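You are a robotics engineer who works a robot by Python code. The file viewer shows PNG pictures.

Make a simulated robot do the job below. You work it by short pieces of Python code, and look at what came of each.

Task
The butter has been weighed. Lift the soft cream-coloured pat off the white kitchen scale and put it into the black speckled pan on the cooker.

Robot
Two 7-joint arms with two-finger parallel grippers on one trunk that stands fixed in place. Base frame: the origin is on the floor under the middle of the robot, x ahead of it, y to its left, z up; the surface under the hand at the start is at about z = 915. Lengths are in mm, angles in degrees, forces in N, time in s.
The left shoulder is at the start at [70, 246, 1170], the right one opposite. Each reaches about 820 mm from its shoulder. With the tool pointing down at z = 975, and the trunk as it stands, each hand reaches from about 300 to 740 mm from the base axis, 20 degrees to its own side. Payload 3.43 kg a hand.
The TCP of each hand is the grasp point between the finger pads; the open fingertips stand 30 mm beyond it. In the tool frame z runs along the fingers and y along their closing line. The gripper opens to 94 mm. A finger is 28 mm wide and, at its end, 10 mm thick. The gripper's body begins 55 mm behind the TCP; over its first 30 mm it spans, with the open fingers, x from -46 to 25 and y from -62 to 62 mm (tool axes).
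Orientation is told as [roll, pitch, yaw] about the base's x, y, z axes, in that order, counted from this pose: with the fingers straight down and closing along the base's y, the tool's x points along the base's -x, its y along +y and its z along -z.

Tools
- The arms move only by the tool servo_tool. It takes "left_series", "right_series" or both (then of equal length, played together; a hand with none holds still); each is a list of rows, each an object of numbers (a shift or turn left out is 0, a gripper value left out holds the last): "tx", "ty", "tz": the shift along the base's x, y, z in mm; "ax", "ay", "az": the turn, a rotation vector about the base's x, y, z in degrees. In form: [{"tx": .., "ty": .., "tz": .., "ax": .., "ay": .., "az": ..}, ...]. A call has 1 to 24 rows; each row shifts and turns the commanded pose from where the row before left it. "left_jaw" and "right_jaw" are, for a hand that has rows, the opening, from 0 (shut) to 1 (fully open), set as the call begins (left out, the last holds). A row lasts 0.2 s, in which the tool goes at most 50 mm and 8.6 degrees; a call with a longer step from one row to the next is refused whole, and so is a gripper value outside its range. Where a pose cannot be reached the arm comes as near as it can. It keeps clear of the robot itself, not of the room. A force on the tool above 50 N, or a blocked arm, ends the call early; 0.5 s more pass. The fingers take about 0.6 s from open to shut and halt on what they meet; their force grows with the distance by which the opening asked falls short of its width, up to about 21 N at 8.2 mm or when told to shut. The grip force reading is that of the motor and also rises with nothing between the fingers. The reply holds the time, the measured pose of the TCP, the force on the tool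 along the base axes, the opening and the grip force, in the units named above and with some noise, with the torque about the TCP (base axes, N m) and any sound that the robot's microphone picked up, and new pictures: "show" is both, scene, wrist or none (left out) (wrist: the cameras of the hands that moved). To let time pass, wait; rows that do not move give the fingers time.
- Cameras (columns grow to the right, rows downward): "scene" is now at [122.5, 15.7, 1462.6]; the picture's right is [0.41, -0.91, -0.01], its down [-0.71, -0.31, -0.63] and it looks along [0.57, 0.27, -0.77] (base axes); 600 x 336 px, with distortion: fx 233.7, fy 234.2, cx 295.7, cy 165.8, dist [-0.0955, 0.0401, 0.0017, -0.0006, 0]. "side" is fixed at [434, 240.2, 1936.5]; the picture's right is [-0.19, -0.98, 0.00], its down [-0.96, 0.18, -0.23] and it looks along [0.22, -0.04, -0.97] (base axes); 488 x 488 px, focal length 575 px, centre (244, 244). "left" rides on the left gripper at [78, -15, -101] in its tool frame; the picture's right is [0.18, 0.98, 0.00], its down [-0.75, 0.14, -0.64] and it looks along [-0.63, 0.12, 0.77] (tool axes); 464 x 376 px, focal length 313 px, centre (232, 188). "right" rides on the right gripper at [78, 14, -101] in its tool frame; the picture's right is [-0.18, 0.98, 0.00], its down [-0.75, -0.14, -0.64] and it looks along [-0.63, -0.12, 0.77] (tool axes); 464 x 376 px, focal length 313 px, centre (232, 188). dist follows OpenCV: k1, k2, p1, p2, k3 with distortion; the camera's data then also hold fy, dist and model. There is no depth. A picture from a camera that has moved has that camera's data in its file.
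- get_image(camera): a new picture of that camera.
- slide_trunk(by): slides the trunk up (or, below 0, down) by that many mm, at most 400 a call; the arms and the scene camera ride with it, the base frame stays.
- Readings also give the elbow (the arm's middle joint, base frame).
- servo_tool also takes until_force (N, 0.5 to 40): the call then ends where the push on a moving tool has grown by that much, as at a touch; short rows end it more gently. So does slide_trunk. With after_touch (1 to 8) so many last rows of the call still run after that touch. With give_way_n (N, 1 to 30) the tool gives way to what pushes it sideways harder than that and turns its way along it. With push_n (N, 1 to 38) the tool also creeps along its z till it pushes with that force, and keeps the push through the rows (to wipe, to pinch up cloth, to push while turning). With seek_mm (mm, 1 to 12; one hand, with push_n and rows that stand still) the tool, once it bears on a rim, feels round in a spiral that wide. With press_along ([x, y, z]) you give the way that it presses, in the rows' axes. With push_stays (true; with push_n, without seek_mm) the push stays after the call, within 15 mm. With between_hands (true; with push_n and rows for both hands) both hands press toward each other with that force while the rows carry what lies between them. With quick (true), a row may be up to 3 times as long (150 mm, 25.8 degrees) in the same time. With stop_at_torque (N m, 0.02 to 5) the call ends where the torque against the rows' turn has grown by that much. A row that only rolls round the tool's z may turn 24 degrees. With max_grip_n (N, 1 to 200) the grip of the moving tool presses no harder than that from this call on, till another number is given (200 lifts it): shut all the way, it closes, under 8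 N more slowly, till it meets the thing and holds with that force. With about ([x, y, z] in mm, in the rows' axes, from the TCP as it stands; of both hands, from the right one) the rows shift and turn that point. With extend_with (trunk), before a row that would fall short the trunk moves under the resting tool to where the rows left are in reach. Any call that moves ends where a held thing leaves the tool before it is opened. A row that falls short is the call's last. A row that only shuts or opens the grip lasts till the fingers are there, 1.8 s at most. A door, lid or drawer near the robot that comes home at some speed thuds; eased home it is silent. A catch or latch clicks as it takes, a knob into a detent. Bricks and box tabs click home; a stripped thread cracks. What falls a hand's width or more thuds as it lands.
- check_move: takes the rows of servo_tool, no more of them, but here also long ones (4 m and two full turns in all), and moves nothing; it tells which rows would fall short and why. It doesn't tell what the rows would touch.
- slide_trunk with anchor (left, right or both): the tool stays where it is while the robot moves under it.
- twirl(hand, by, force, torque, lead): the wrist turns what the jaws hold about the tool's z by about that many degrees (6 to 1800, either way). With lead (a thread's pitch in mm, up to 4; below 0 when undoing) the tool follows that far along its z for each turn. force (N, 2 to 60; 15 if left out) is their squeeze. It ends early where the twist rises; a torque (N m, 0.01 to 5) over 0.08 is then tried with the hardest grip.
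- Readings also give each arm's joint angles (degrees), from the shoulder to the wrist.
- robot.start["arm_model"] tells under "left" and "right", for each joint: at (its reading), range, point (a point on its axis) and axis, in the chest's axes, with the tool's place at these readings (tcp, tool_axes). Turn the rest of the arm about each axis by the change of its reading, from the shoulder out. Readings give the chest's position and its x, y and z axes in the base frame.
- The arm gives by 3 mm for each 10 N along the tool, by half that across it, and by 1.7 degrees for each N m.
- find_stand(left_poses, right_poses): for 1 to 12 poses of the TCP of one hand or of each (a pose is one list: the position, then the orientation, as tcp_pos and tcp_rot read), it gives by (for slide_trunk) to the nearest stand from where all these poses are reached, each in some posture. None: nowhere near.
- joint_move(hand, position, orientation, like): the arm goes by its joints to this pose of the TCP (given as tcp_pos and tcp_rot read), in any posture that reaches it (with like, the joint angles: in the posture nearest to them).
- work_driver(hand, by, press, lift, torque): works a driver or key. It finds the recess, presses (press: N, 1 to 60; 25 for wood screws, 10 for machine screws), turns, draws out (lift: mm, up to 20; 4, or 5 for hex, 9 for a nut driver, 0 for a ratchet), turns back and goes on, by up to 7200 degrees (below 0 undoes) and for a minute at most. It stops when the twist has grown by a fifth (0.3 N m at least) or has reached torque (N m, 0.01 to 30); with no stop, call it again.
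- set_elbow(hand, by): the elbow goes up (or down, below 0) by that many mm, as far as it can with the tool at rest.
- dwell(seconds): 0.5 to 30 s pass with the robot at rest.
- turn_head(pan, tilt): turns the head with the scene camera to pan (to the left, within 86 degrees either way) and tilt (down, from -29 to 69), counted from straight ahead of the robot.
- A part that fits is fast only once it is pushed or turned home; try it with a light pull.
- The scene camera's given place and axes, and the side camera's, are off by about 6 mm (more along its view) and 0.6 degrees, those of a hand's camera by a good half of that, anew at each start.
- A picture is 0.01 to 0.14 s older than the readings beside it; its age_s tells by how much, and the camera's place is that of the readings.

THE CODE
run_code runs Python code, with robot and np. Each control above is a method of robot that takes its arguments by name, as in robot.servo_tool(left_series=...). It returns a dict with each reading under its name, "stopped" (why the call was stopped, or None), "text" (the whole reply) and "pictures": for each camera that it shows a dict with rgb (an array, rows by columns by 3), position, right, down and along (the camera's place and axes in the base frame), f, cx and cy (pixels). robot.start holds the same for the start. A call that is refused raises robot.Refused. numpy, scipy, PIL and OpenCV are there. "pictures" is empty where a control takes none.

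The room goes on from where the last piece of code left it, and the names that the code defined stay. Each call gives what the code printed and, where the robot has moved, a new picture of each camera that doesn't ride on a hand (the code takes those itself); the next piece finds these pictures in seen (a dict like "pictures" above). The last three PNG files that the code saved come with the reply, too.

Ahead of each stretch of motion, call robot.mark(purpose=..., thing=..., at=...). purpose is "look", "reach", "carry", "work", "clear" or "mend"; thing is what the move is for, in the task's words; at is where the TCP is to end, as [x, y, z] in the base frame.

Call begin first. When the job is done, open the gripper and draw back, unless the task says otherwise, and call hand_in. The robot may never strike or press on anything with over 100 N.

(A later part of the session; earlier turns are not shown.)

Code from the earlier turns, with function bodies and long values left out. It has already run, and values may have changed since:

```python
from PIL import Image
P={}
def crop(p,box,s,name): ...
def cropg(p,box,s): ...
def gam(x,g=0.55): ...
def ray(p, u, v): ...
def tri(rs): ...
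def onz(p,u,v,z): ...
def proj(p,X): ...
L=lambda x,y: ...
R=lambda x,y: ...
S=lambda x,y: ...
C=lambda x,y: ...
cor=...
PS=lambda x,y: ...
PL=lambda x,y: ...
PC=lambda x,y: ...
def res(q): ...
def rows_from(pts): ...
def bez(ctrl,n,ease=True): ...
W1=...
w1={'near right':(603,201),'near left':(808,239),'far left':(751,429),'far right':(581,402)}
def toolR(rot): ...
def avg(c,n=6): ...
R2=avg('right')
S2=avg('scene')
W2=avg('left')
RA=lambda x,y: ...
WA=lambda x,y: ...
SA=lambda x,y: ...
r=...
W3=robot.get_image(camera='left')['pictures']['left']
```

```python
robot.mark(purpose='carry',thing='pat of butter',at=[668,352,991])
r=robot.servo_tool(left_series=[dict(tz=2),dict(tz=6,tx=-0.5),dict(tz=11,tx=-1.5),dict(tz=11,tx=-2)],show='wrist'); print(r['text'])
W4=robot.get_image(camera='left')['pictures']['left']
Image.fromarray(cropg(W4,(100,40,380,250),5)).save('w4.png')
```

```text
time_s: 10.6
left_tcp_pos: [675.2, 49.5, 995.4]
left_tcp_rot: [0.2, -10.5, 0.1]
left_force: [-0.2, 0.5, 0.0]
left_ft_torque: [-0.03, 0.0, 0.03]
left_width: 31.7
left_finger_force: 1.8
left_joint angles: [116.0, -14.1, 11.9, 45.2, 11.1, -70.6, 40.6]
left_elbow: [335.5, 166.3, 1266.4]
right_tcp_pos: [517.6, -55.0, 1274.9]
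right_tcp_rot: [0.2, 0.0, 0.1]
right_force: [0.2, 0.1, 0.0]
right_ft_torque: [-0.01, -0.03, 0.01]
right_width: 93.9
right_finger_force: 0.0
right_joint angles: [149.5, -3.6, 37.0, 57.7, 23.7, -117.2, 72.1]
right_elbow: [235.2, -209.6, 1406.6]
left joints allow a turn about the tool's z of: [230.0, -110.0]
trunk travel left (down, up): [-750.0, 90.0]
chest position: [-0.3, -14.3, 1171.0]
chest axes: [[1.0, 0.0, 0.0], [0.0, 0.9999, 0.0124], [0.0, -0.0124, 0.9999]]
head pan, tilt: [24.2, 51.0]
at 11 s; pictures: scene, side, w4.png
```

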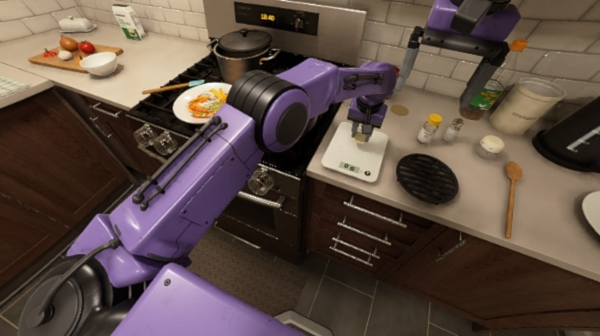

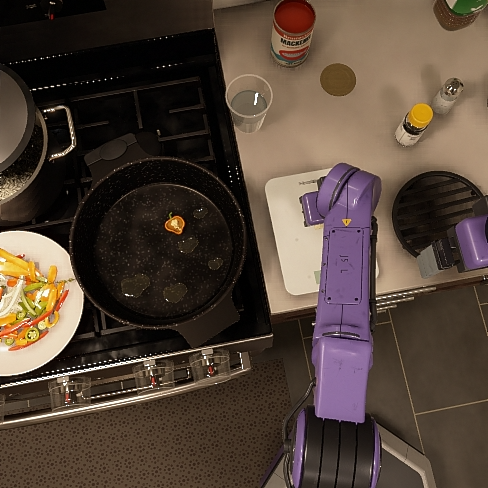

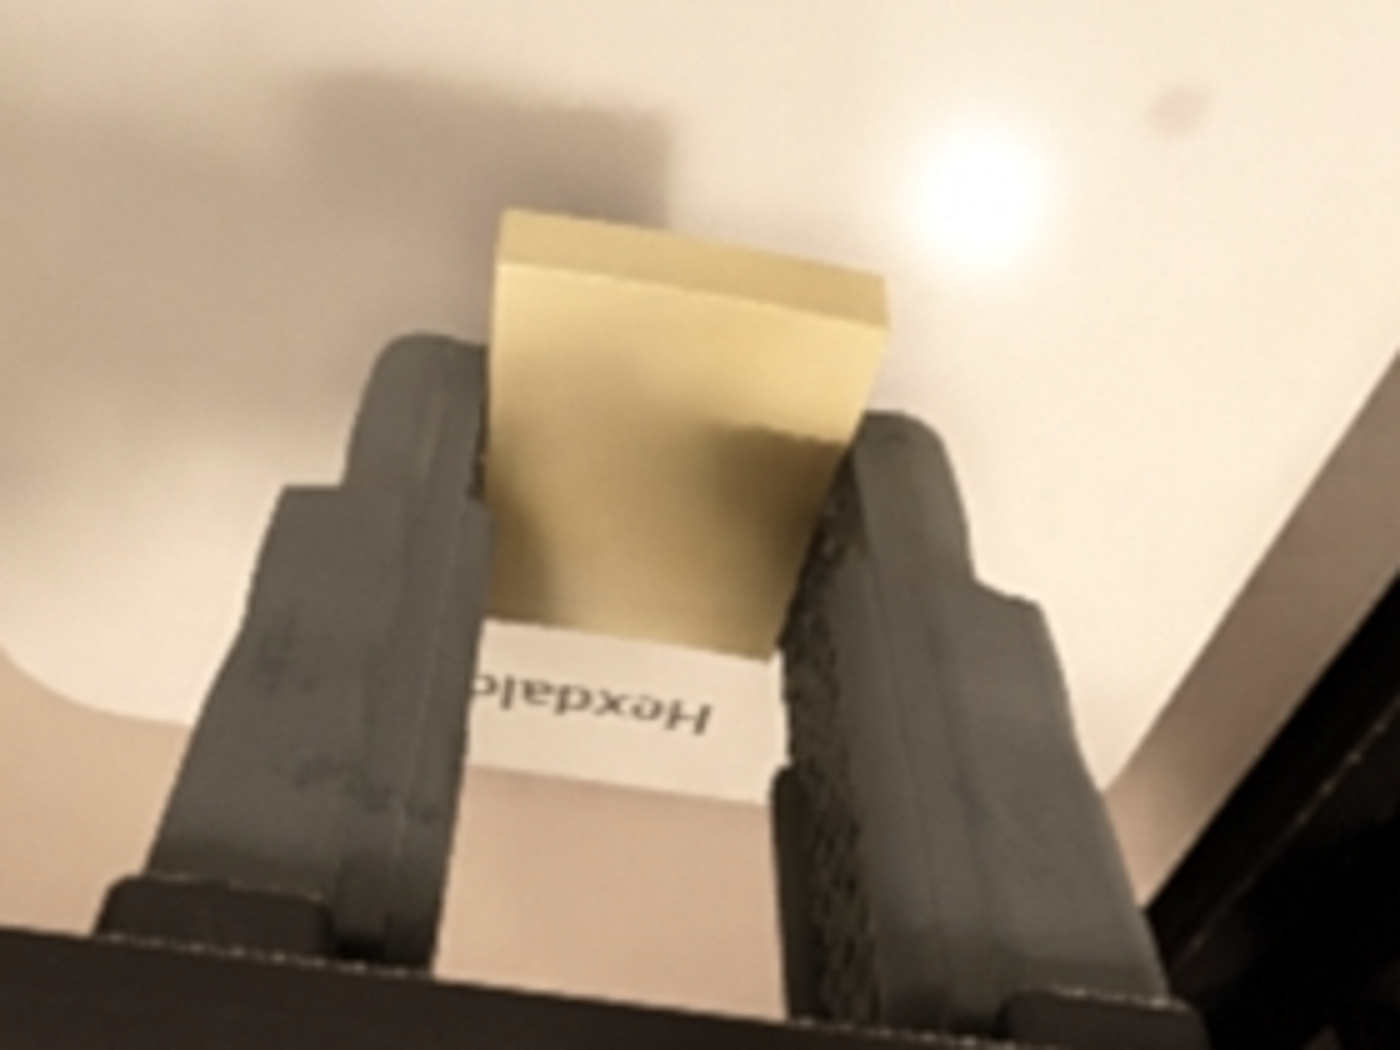

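```python
pc=np.array(r['left_tcp_pos'])
path=bez([pc,[660,55,1135],[655,345,1150],[664,348,1022]],16)
print(path,np.linalg.norm(np.diff(path,axis=0),axis=1))
rows=rows_from(path)
ck=robot.check_move(left_series=rows)['text'];print(ck)
ok=all(p[2]>1088 for p in path if 140<p[1]<245)
if 'every row' in ck and ok:
    robot.mark(purpose='carry',thing='pat of butter',at=[664,348,991])
    r=robot.servo_tool(left_series=rows,show='wrist'); print(r['text'])
    W5=avg('left',3)
    Image.fromarray(gam(cropg(W5,(0,0,464,376),3),0.75)).save('w5.png')
```

```text
[[ 675.2   49.5  995.4]
 [ 674.1   50.4 1005.5]
 [ 672.4   53.8 1020.4]
 [ 670.3   62.  1038.9]
 [ 668.    76.9 1058.7]
 [ 665.7   98.8 1076.9]
 [ 663.7  126.5 1091.9]
 [ 662.   158.4 1102.5]
 [ 660.7  192.6 1108.4]
 [ 659.9  227.3 1109.4]
 [ 659.5  260.7 1105.3]
 [ 659.7  290.9 1096.1]
 [ 660.2  315.9 1082.1]
 [ 661.2  333.5 1064.8]
 [ 662.3  343.3 1047. ]
 [ 663.3  347.1 1032.1]
 [ 664.   348.  1022. ]] [10.2 15.4 20.4 24.8 28.6 31.6 33.7 34.7 34.7 33.7 31.6 28.6 24.8 20.3
 15.4 10.2]
every row is in reach
time_s: 14.3
left_tcp_pos: [662.2, 348.5, 1021.7]
left_tcp_rot: [0.2, -10.5, 0.1]
left_force: [-0.6, 0.0, 0.4]
left_ft_torque: [0.03, 0.01, 0.01]
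left_width: 31.7
left_finger_force: 1.3
left_joint angles: [126.3, 16.6, 4.4, 60.0, 5.0, -65.7, 12.3]
left_elbow: [310.7, 326.8, 1311.6]
right_tcp_pos: [517.7, -54.9, 1275.1]
right_tcp_rot: [0.2, -0.1, 0.1]
right_force: [-0.2, 0.6, -0.4]
right_ft_torque: [0.02, 0.0, 0.01]
right_width: 93.9
right_finger_force: 0.0
right_joint angles: [149.6, -3.4, 36.9, 57.9, 23.6, -117.1, 72.0]
right_elbow: [233.7, -211.1, 1407.8]
left joints allow a turn about the tool's z of: [210.0, -180.0]
trunk travel left (down, up): [-750.0, 90.0]
chest position: [0.5, -13.4, 1171.5]
chest axes: [[1.0, 0.0, 0.0001], [0.0, 0.9999, 0.0115], [-0.0001, -0.0115, 0.9999]]
head pan, tilt: [24.2, 51.0]
at 14 s; pictures: scene, side, w5.png
```

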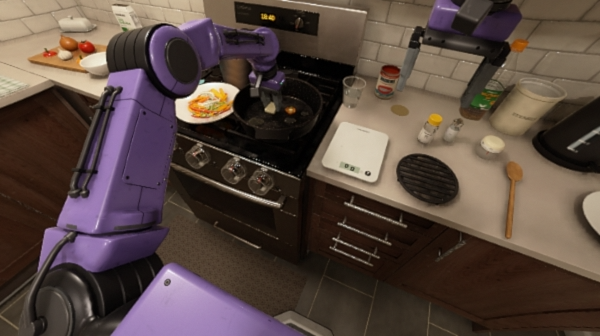

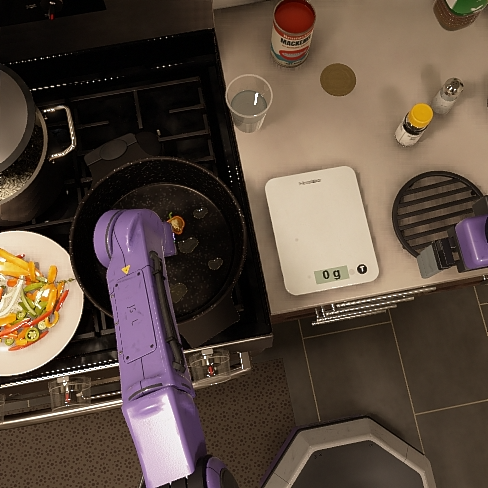

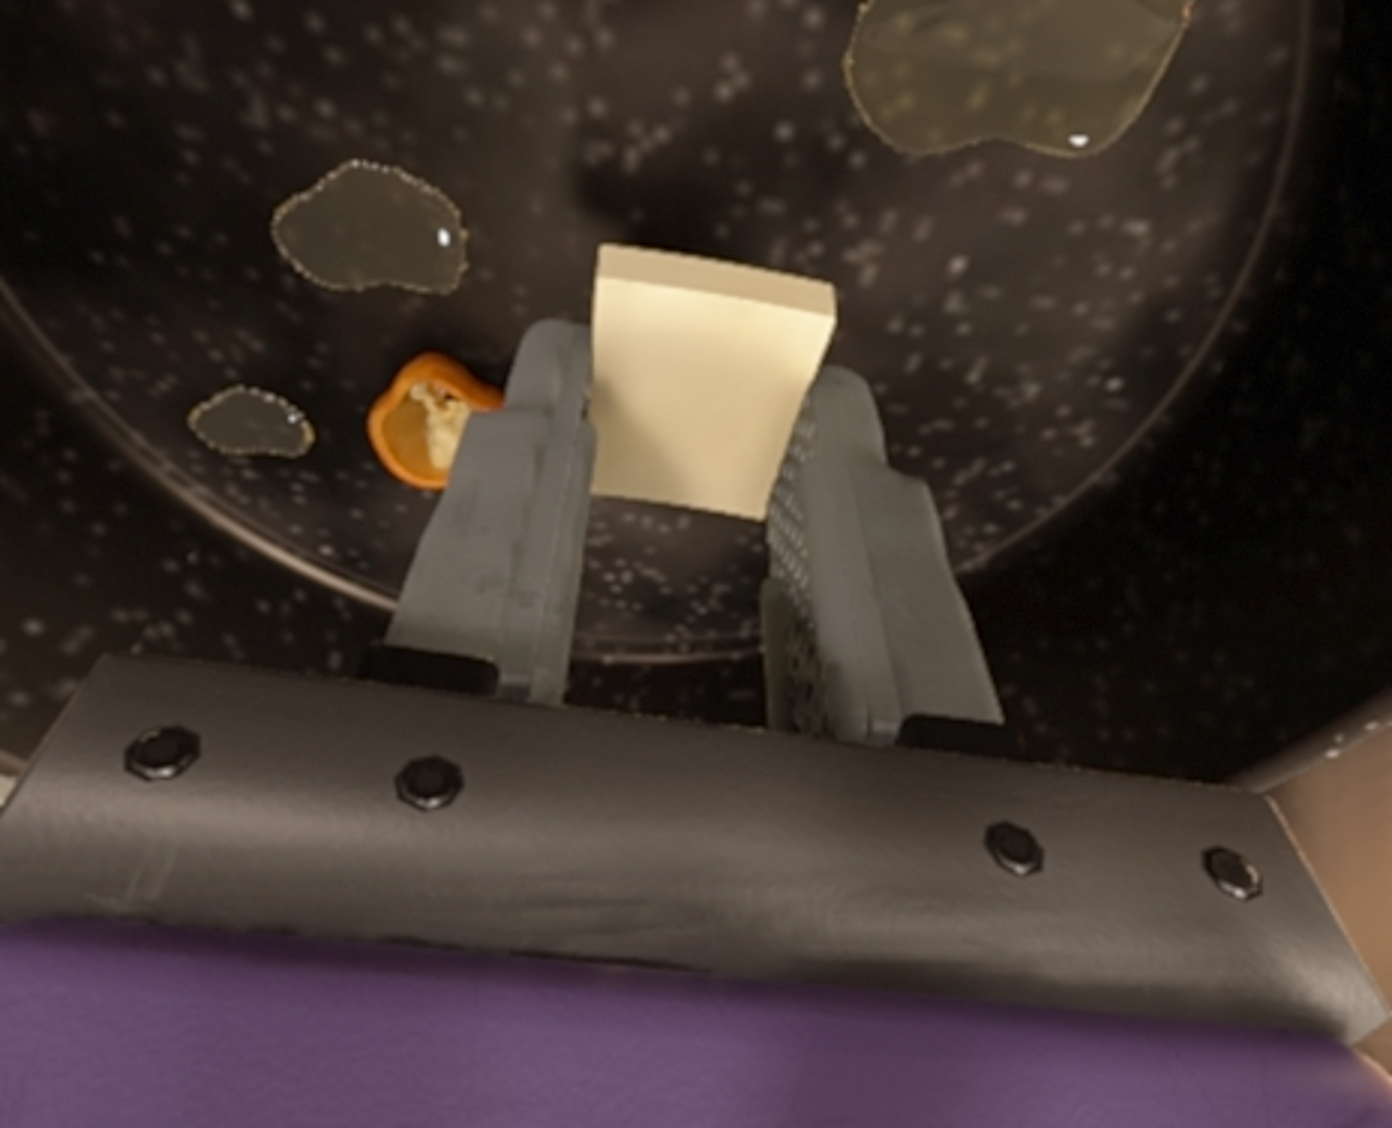

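```python
for k,w_,l,s in [('o1',(252,423),(342,786),(752,515)),('o2',(372,232),(445,660),(692,677))]:
    a=ray(W5,w_[0]/3,w_[1]/3)
    print(k,tri([a,ray(P['left'],*PL(*l))]),tri([a,ray(P['side'],*PS(*s))]))
print('o5 notch',tri([ray(W5,995/3,139/3),ray(P['left'],*PL(803,610))]),tri([ray(W5,995/3,139/3),ray(P['side'],*PS(420,837))]))
for k,(l,r_,s,c) in cor.items():
    print(k,tri([ray(W1,w1[k][0]/3,w1[k][1]/3),ray(P['side'],*s)]))
```

```text
o1 (array([720. , 259.6, 958.1]), [0.0, 0.0]) (array([724.9, 260.3, 955.5]), [2.8, 2.8])
o2 (array([666.4, 288.9, 959.3]), [0.8, 0.8]) (array([669.8, 290.9, 959.1]), [3.0, 3.0])
o5 notch (array([640. , 395.7, 937.7]), [0.5, 0.5]) (array([639.6, 397.4, 935.1]), [1.4, 1.4])
near right (array([666.2,  32.1, 925.2]), [1.6, 1.6])
near left (array([665. ,  67.8, 926. ]), [1.6, 1.6])
far left (array([707.3,  67.8, 929.4]), [1.7, 1.7])
far right (array([706.4,  33.1, 931.2]), [1.9, 1.9])
at 14 s; pictures: none, as the robot has not moved
```

```python
rows=[dict(tz=-d,tx=0.1*d) for d in [4,5,5,4,2.5,1.5]]+[dict(tz=-1.0) for _ in range(17)]+[dict(tz=0.7)]
robot.mark(purpose='carry',thing='pat of butter',at=[664,348,991])
r=robot.servo_tool(left_series=rows,until_force=1.6,after_touch=1,show='wrist'); print(r['text'])
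W6=avg('left',3)
Image.fromarray(gam(cropg(W6,(0,0,464,376),3),0.75)).save('w6.png')
```

```text
time_s: 20.0
left_tcp_pos: [666.1, 347.8, 988.2]
left_tcp_rot: [0.2, -10.5, 0.2]
left_force: [-0.5, 0.4, -0.5]
left_ft_torque: [-0.01, -0.01, -0.03]
left_width: 31.7
left_finger_force: 1.2
left_joint angles: [122.1, 16.5, 4.6, 58.8, 4.4, -62.1, 10.9]
left_elbow: [322.3, 324.0, 1292.1]
right_tcp_pos: [517.8, -54.8, 1275.0]
right_tcp_rot: [0.2, -0.1, 0.1]
right_force: [-0.2, -0.2, -0.4]
right_ft_torque: [0.0, 0.02, 0.02]
right_width: 93.9
right_finger_force: 0.0
right_joint angles: [149.6, -3.5, 36.9, 57.9, 23.6, -117.1, 72.0]
right_elbow: [233.7, -209.9, 1407.5]
left joints allow a turn about the tool's z of: [210.0, -180.0]
a touch in row 22; it went on from row 24
trunk travel left (down, up): [-750.0, 90.0]
chest position: [0.6, -13.4, 1171.5]
chest axes: [[1.0, 0.0001, 0.0], [-0.0001, 0.9999, 0.0114], [0.0, -0.0114, 0.9999]]
head pan, tilt: [24.2, 51.0]
at 20 s; pictures: scene, side, w6.png
```

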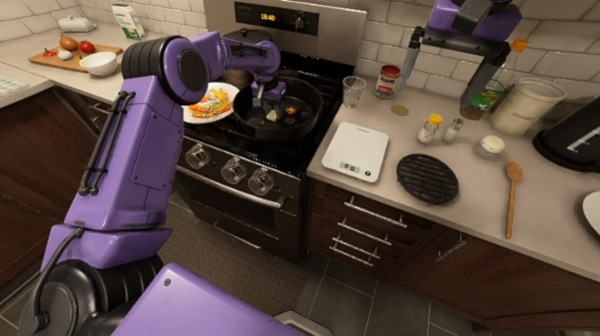

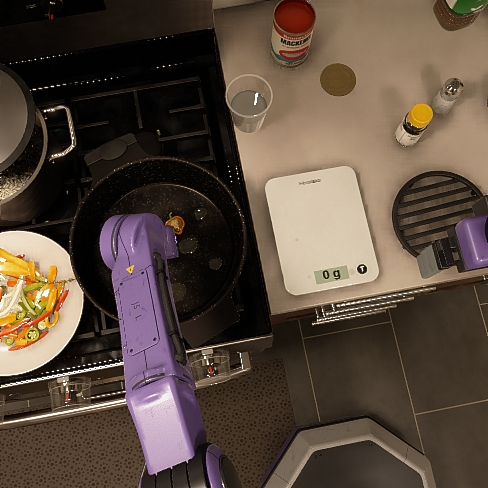

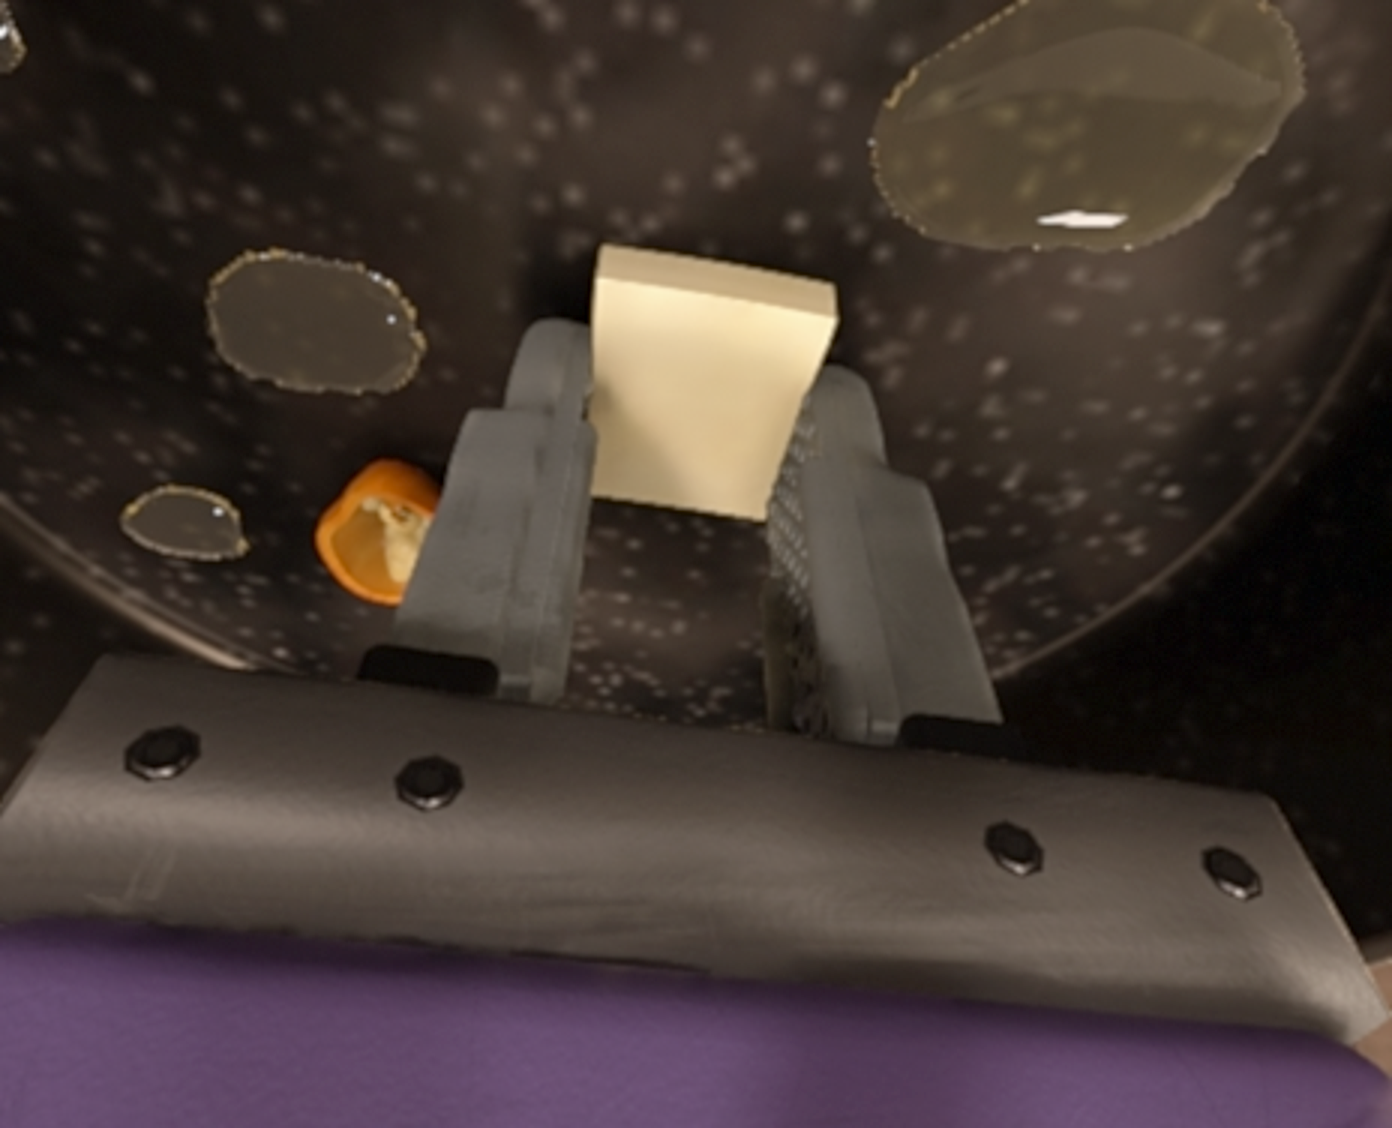

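```python
pc=np.array(r['left_tcp_pos'])
end=[545,345,1190]
rows1=[{'tz':0},{'tz':0},{'tz':0},dict(tz=4,tx=-0.5),dict(tz=12,tx=-2),dict(tz=20,tx=-3.5)]
p1=pc+[-6,0,36]
path=bez([p1,[650,347,1110],[610,346,1165],end],9)
rows2=rows_from(path)
ck=robot.check_move(left_series=rows1+rows2)['text'];print(ck)
robot.mark(purpose='clear',thing='pat of butter',at=end)
r=robot.servo_tool(left_series=rows1,left_jaw=0.5,show='wrist'); print(r['stopped'],r['left_tcp_pos'],r['left_width'])
W7=r['pictures']['left']
Image.fromarray(gam(cropg(W7,(0,0,464,376),2),0.75)).save('w7.png')
m=(W7['rgb'][30:200,170:300].astype(int).sum(2)>520); cy=np.nonzero(m)[0].mean()+30; print('pat row',cy,m.sum())
if r['stopped'] is None and r['left_width']>42 and cy<112 and 'every row' in ck:
    r=robot.servo_tool(left_series=rows2,left_jaw=1.0,show='wrist'); print(r['text'])
    W8=avg('left',2);S8=avg('scene',2)
    Image.fromarray(gam(cropg(W8,(0,0,464,376),3),0.75)).save('w8.png')
    Image.fromarray(cropg(S8,(160,20,460,200),4)).save('s8.png')
```

```text
every row is in reach
None [659.2, 348.9, 1024.8] 46.7
pat row 85.21947743467933 2105
time_s: 24.9
left_tcp_pos: [544.2, 344.9, 1189.2]
left_tcp_rot: [0.1, -10.7, 0.2]
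left_force: [0.1, -0.2, 0.3]
left_ft_torque: [0.02, 0.02, 0.04]
left_width: 93.7
left_finger_force: 0.1
left_joint angles: [163.0, 17.1, -2.3, 86.3, 6.7, -77.1, 18.2]
left_elbow: [176.7, 330.0, 1426.5]
right_tcp_pos: [517.7, -54.8, 1275.0]
right_tcp_rot: [0.2, 0.0, 0.1]
right_force: [-0.4, -0.6, -0.2]
right_ft_torque: [0.02, -0.04, 0.0]
right_width: 93.9
right_finger_force: 0.1
right_joint angles: [149.6, -3.4, 36.9, 57.9, 23.6, -117.2, 72.0]
right_elbow: [233.7, -209.9, 1407.5]
left joints allow a turn about the tool's z of: [240.0, -180.0]
trunk travel left (down, up): [-750.0, 90.0]
chest position: [0.5, -13.3, 1171.5]
chest axes: [[1.0, 0.0, 0.0], [0.0, 0.9999, 0.0114], [0.0, -0.0114, 0.9999]]
head pan, tilt: [24.2, 51.0]
at 25 s; pictures: scene, side, w7.png, w8.png, s8.png
```

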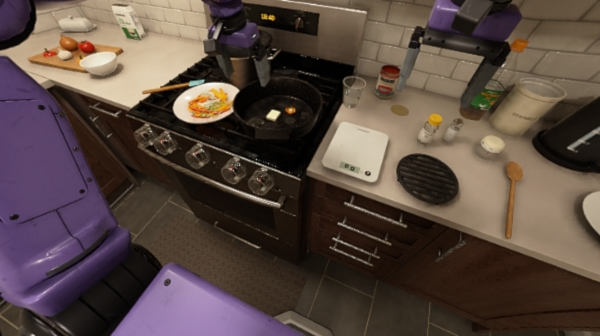

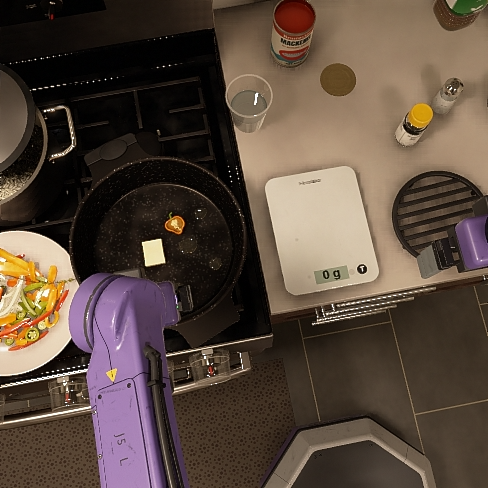

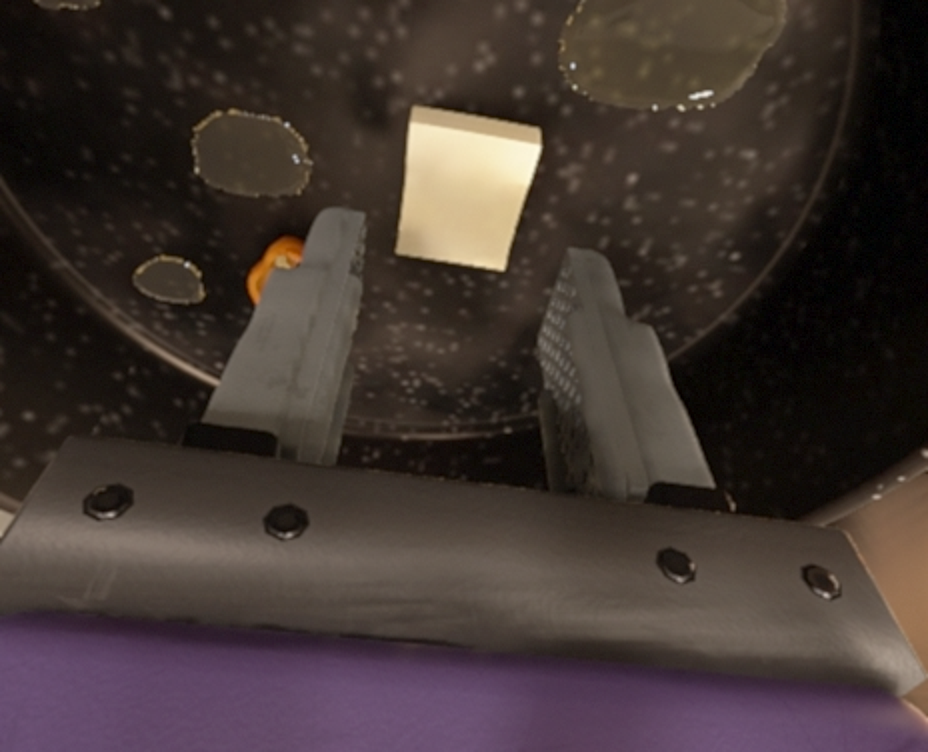

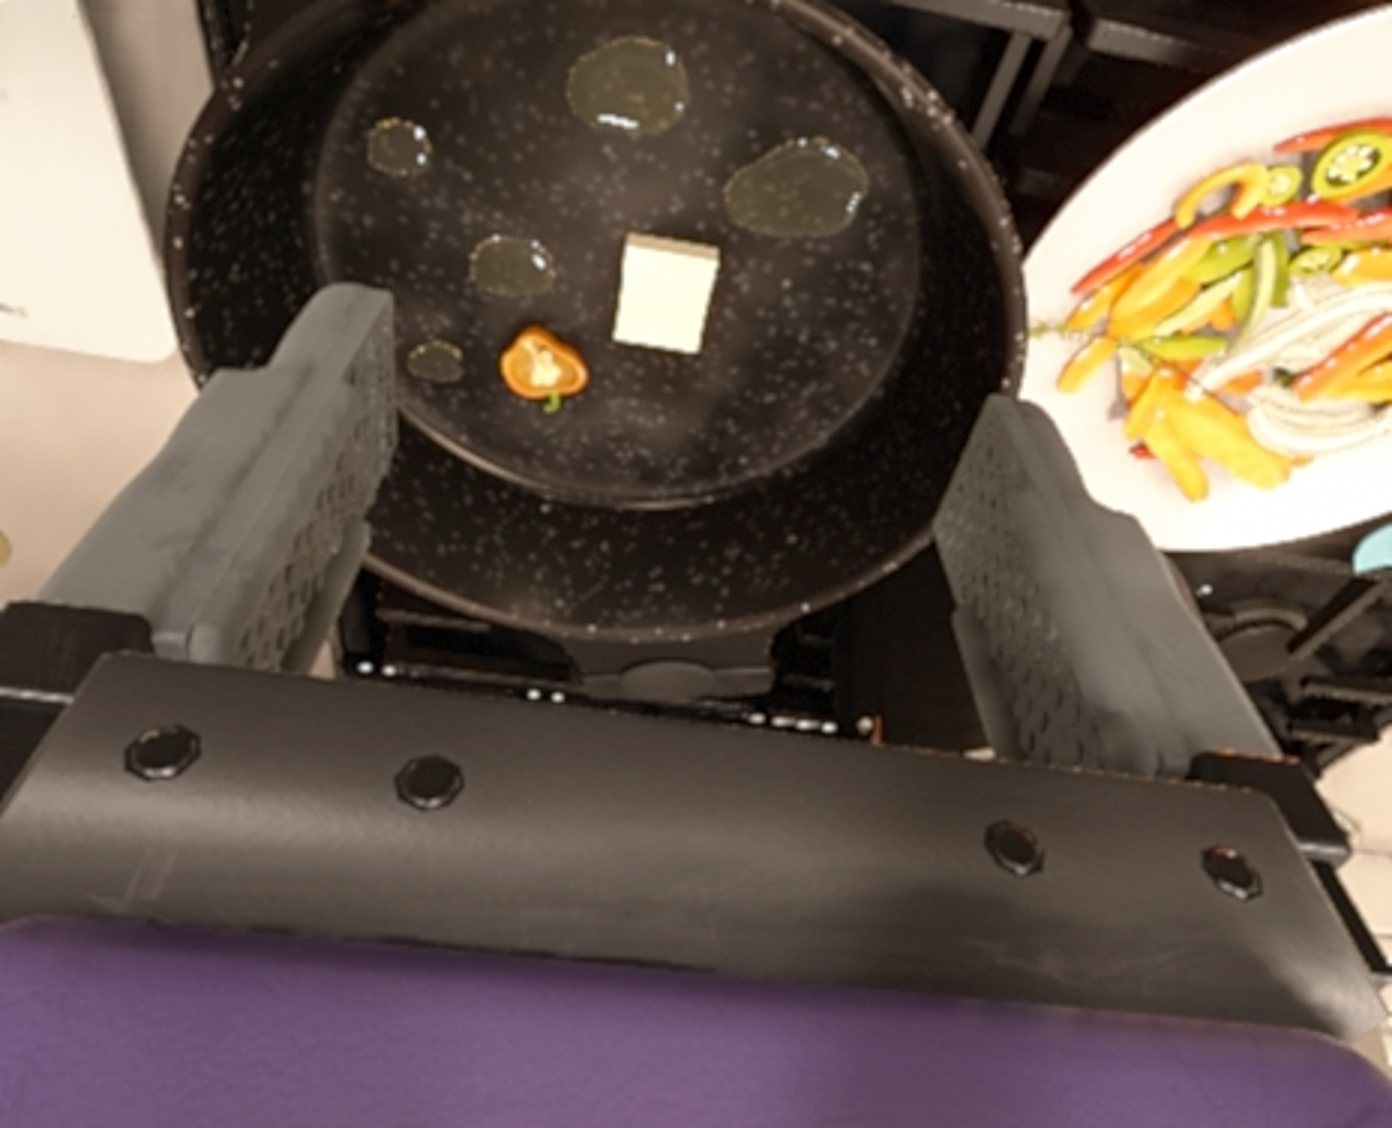

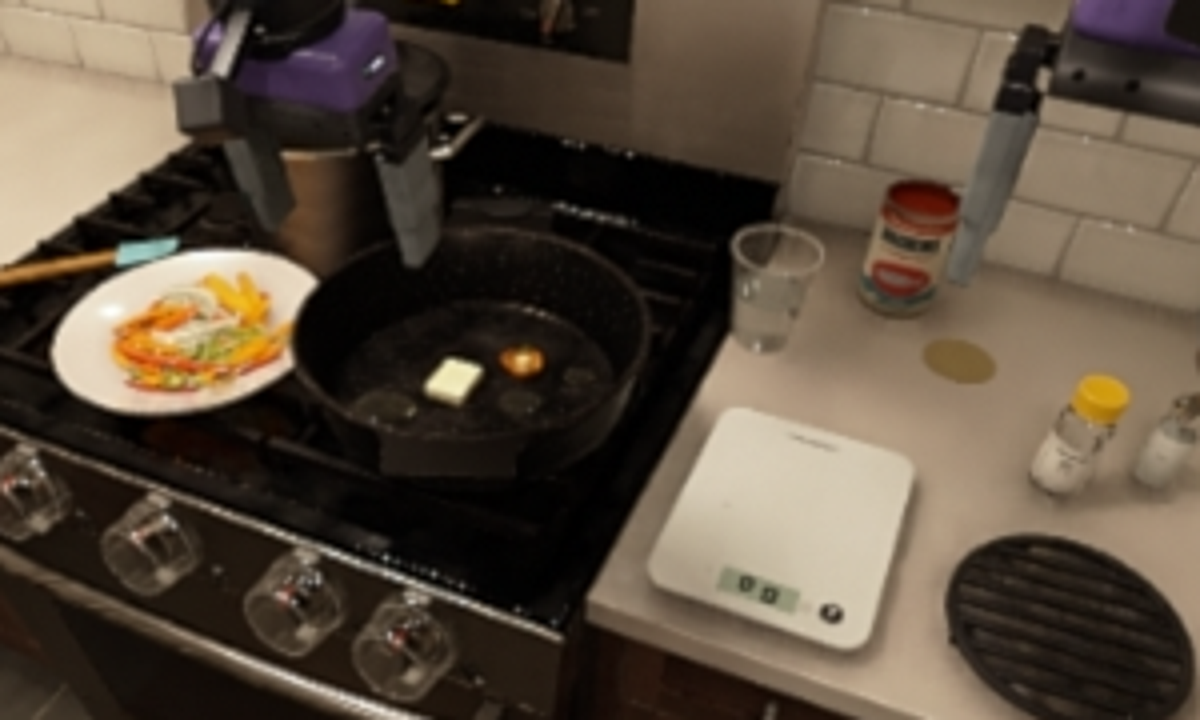

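Request:
hand_in()

```text
Handed in.
```

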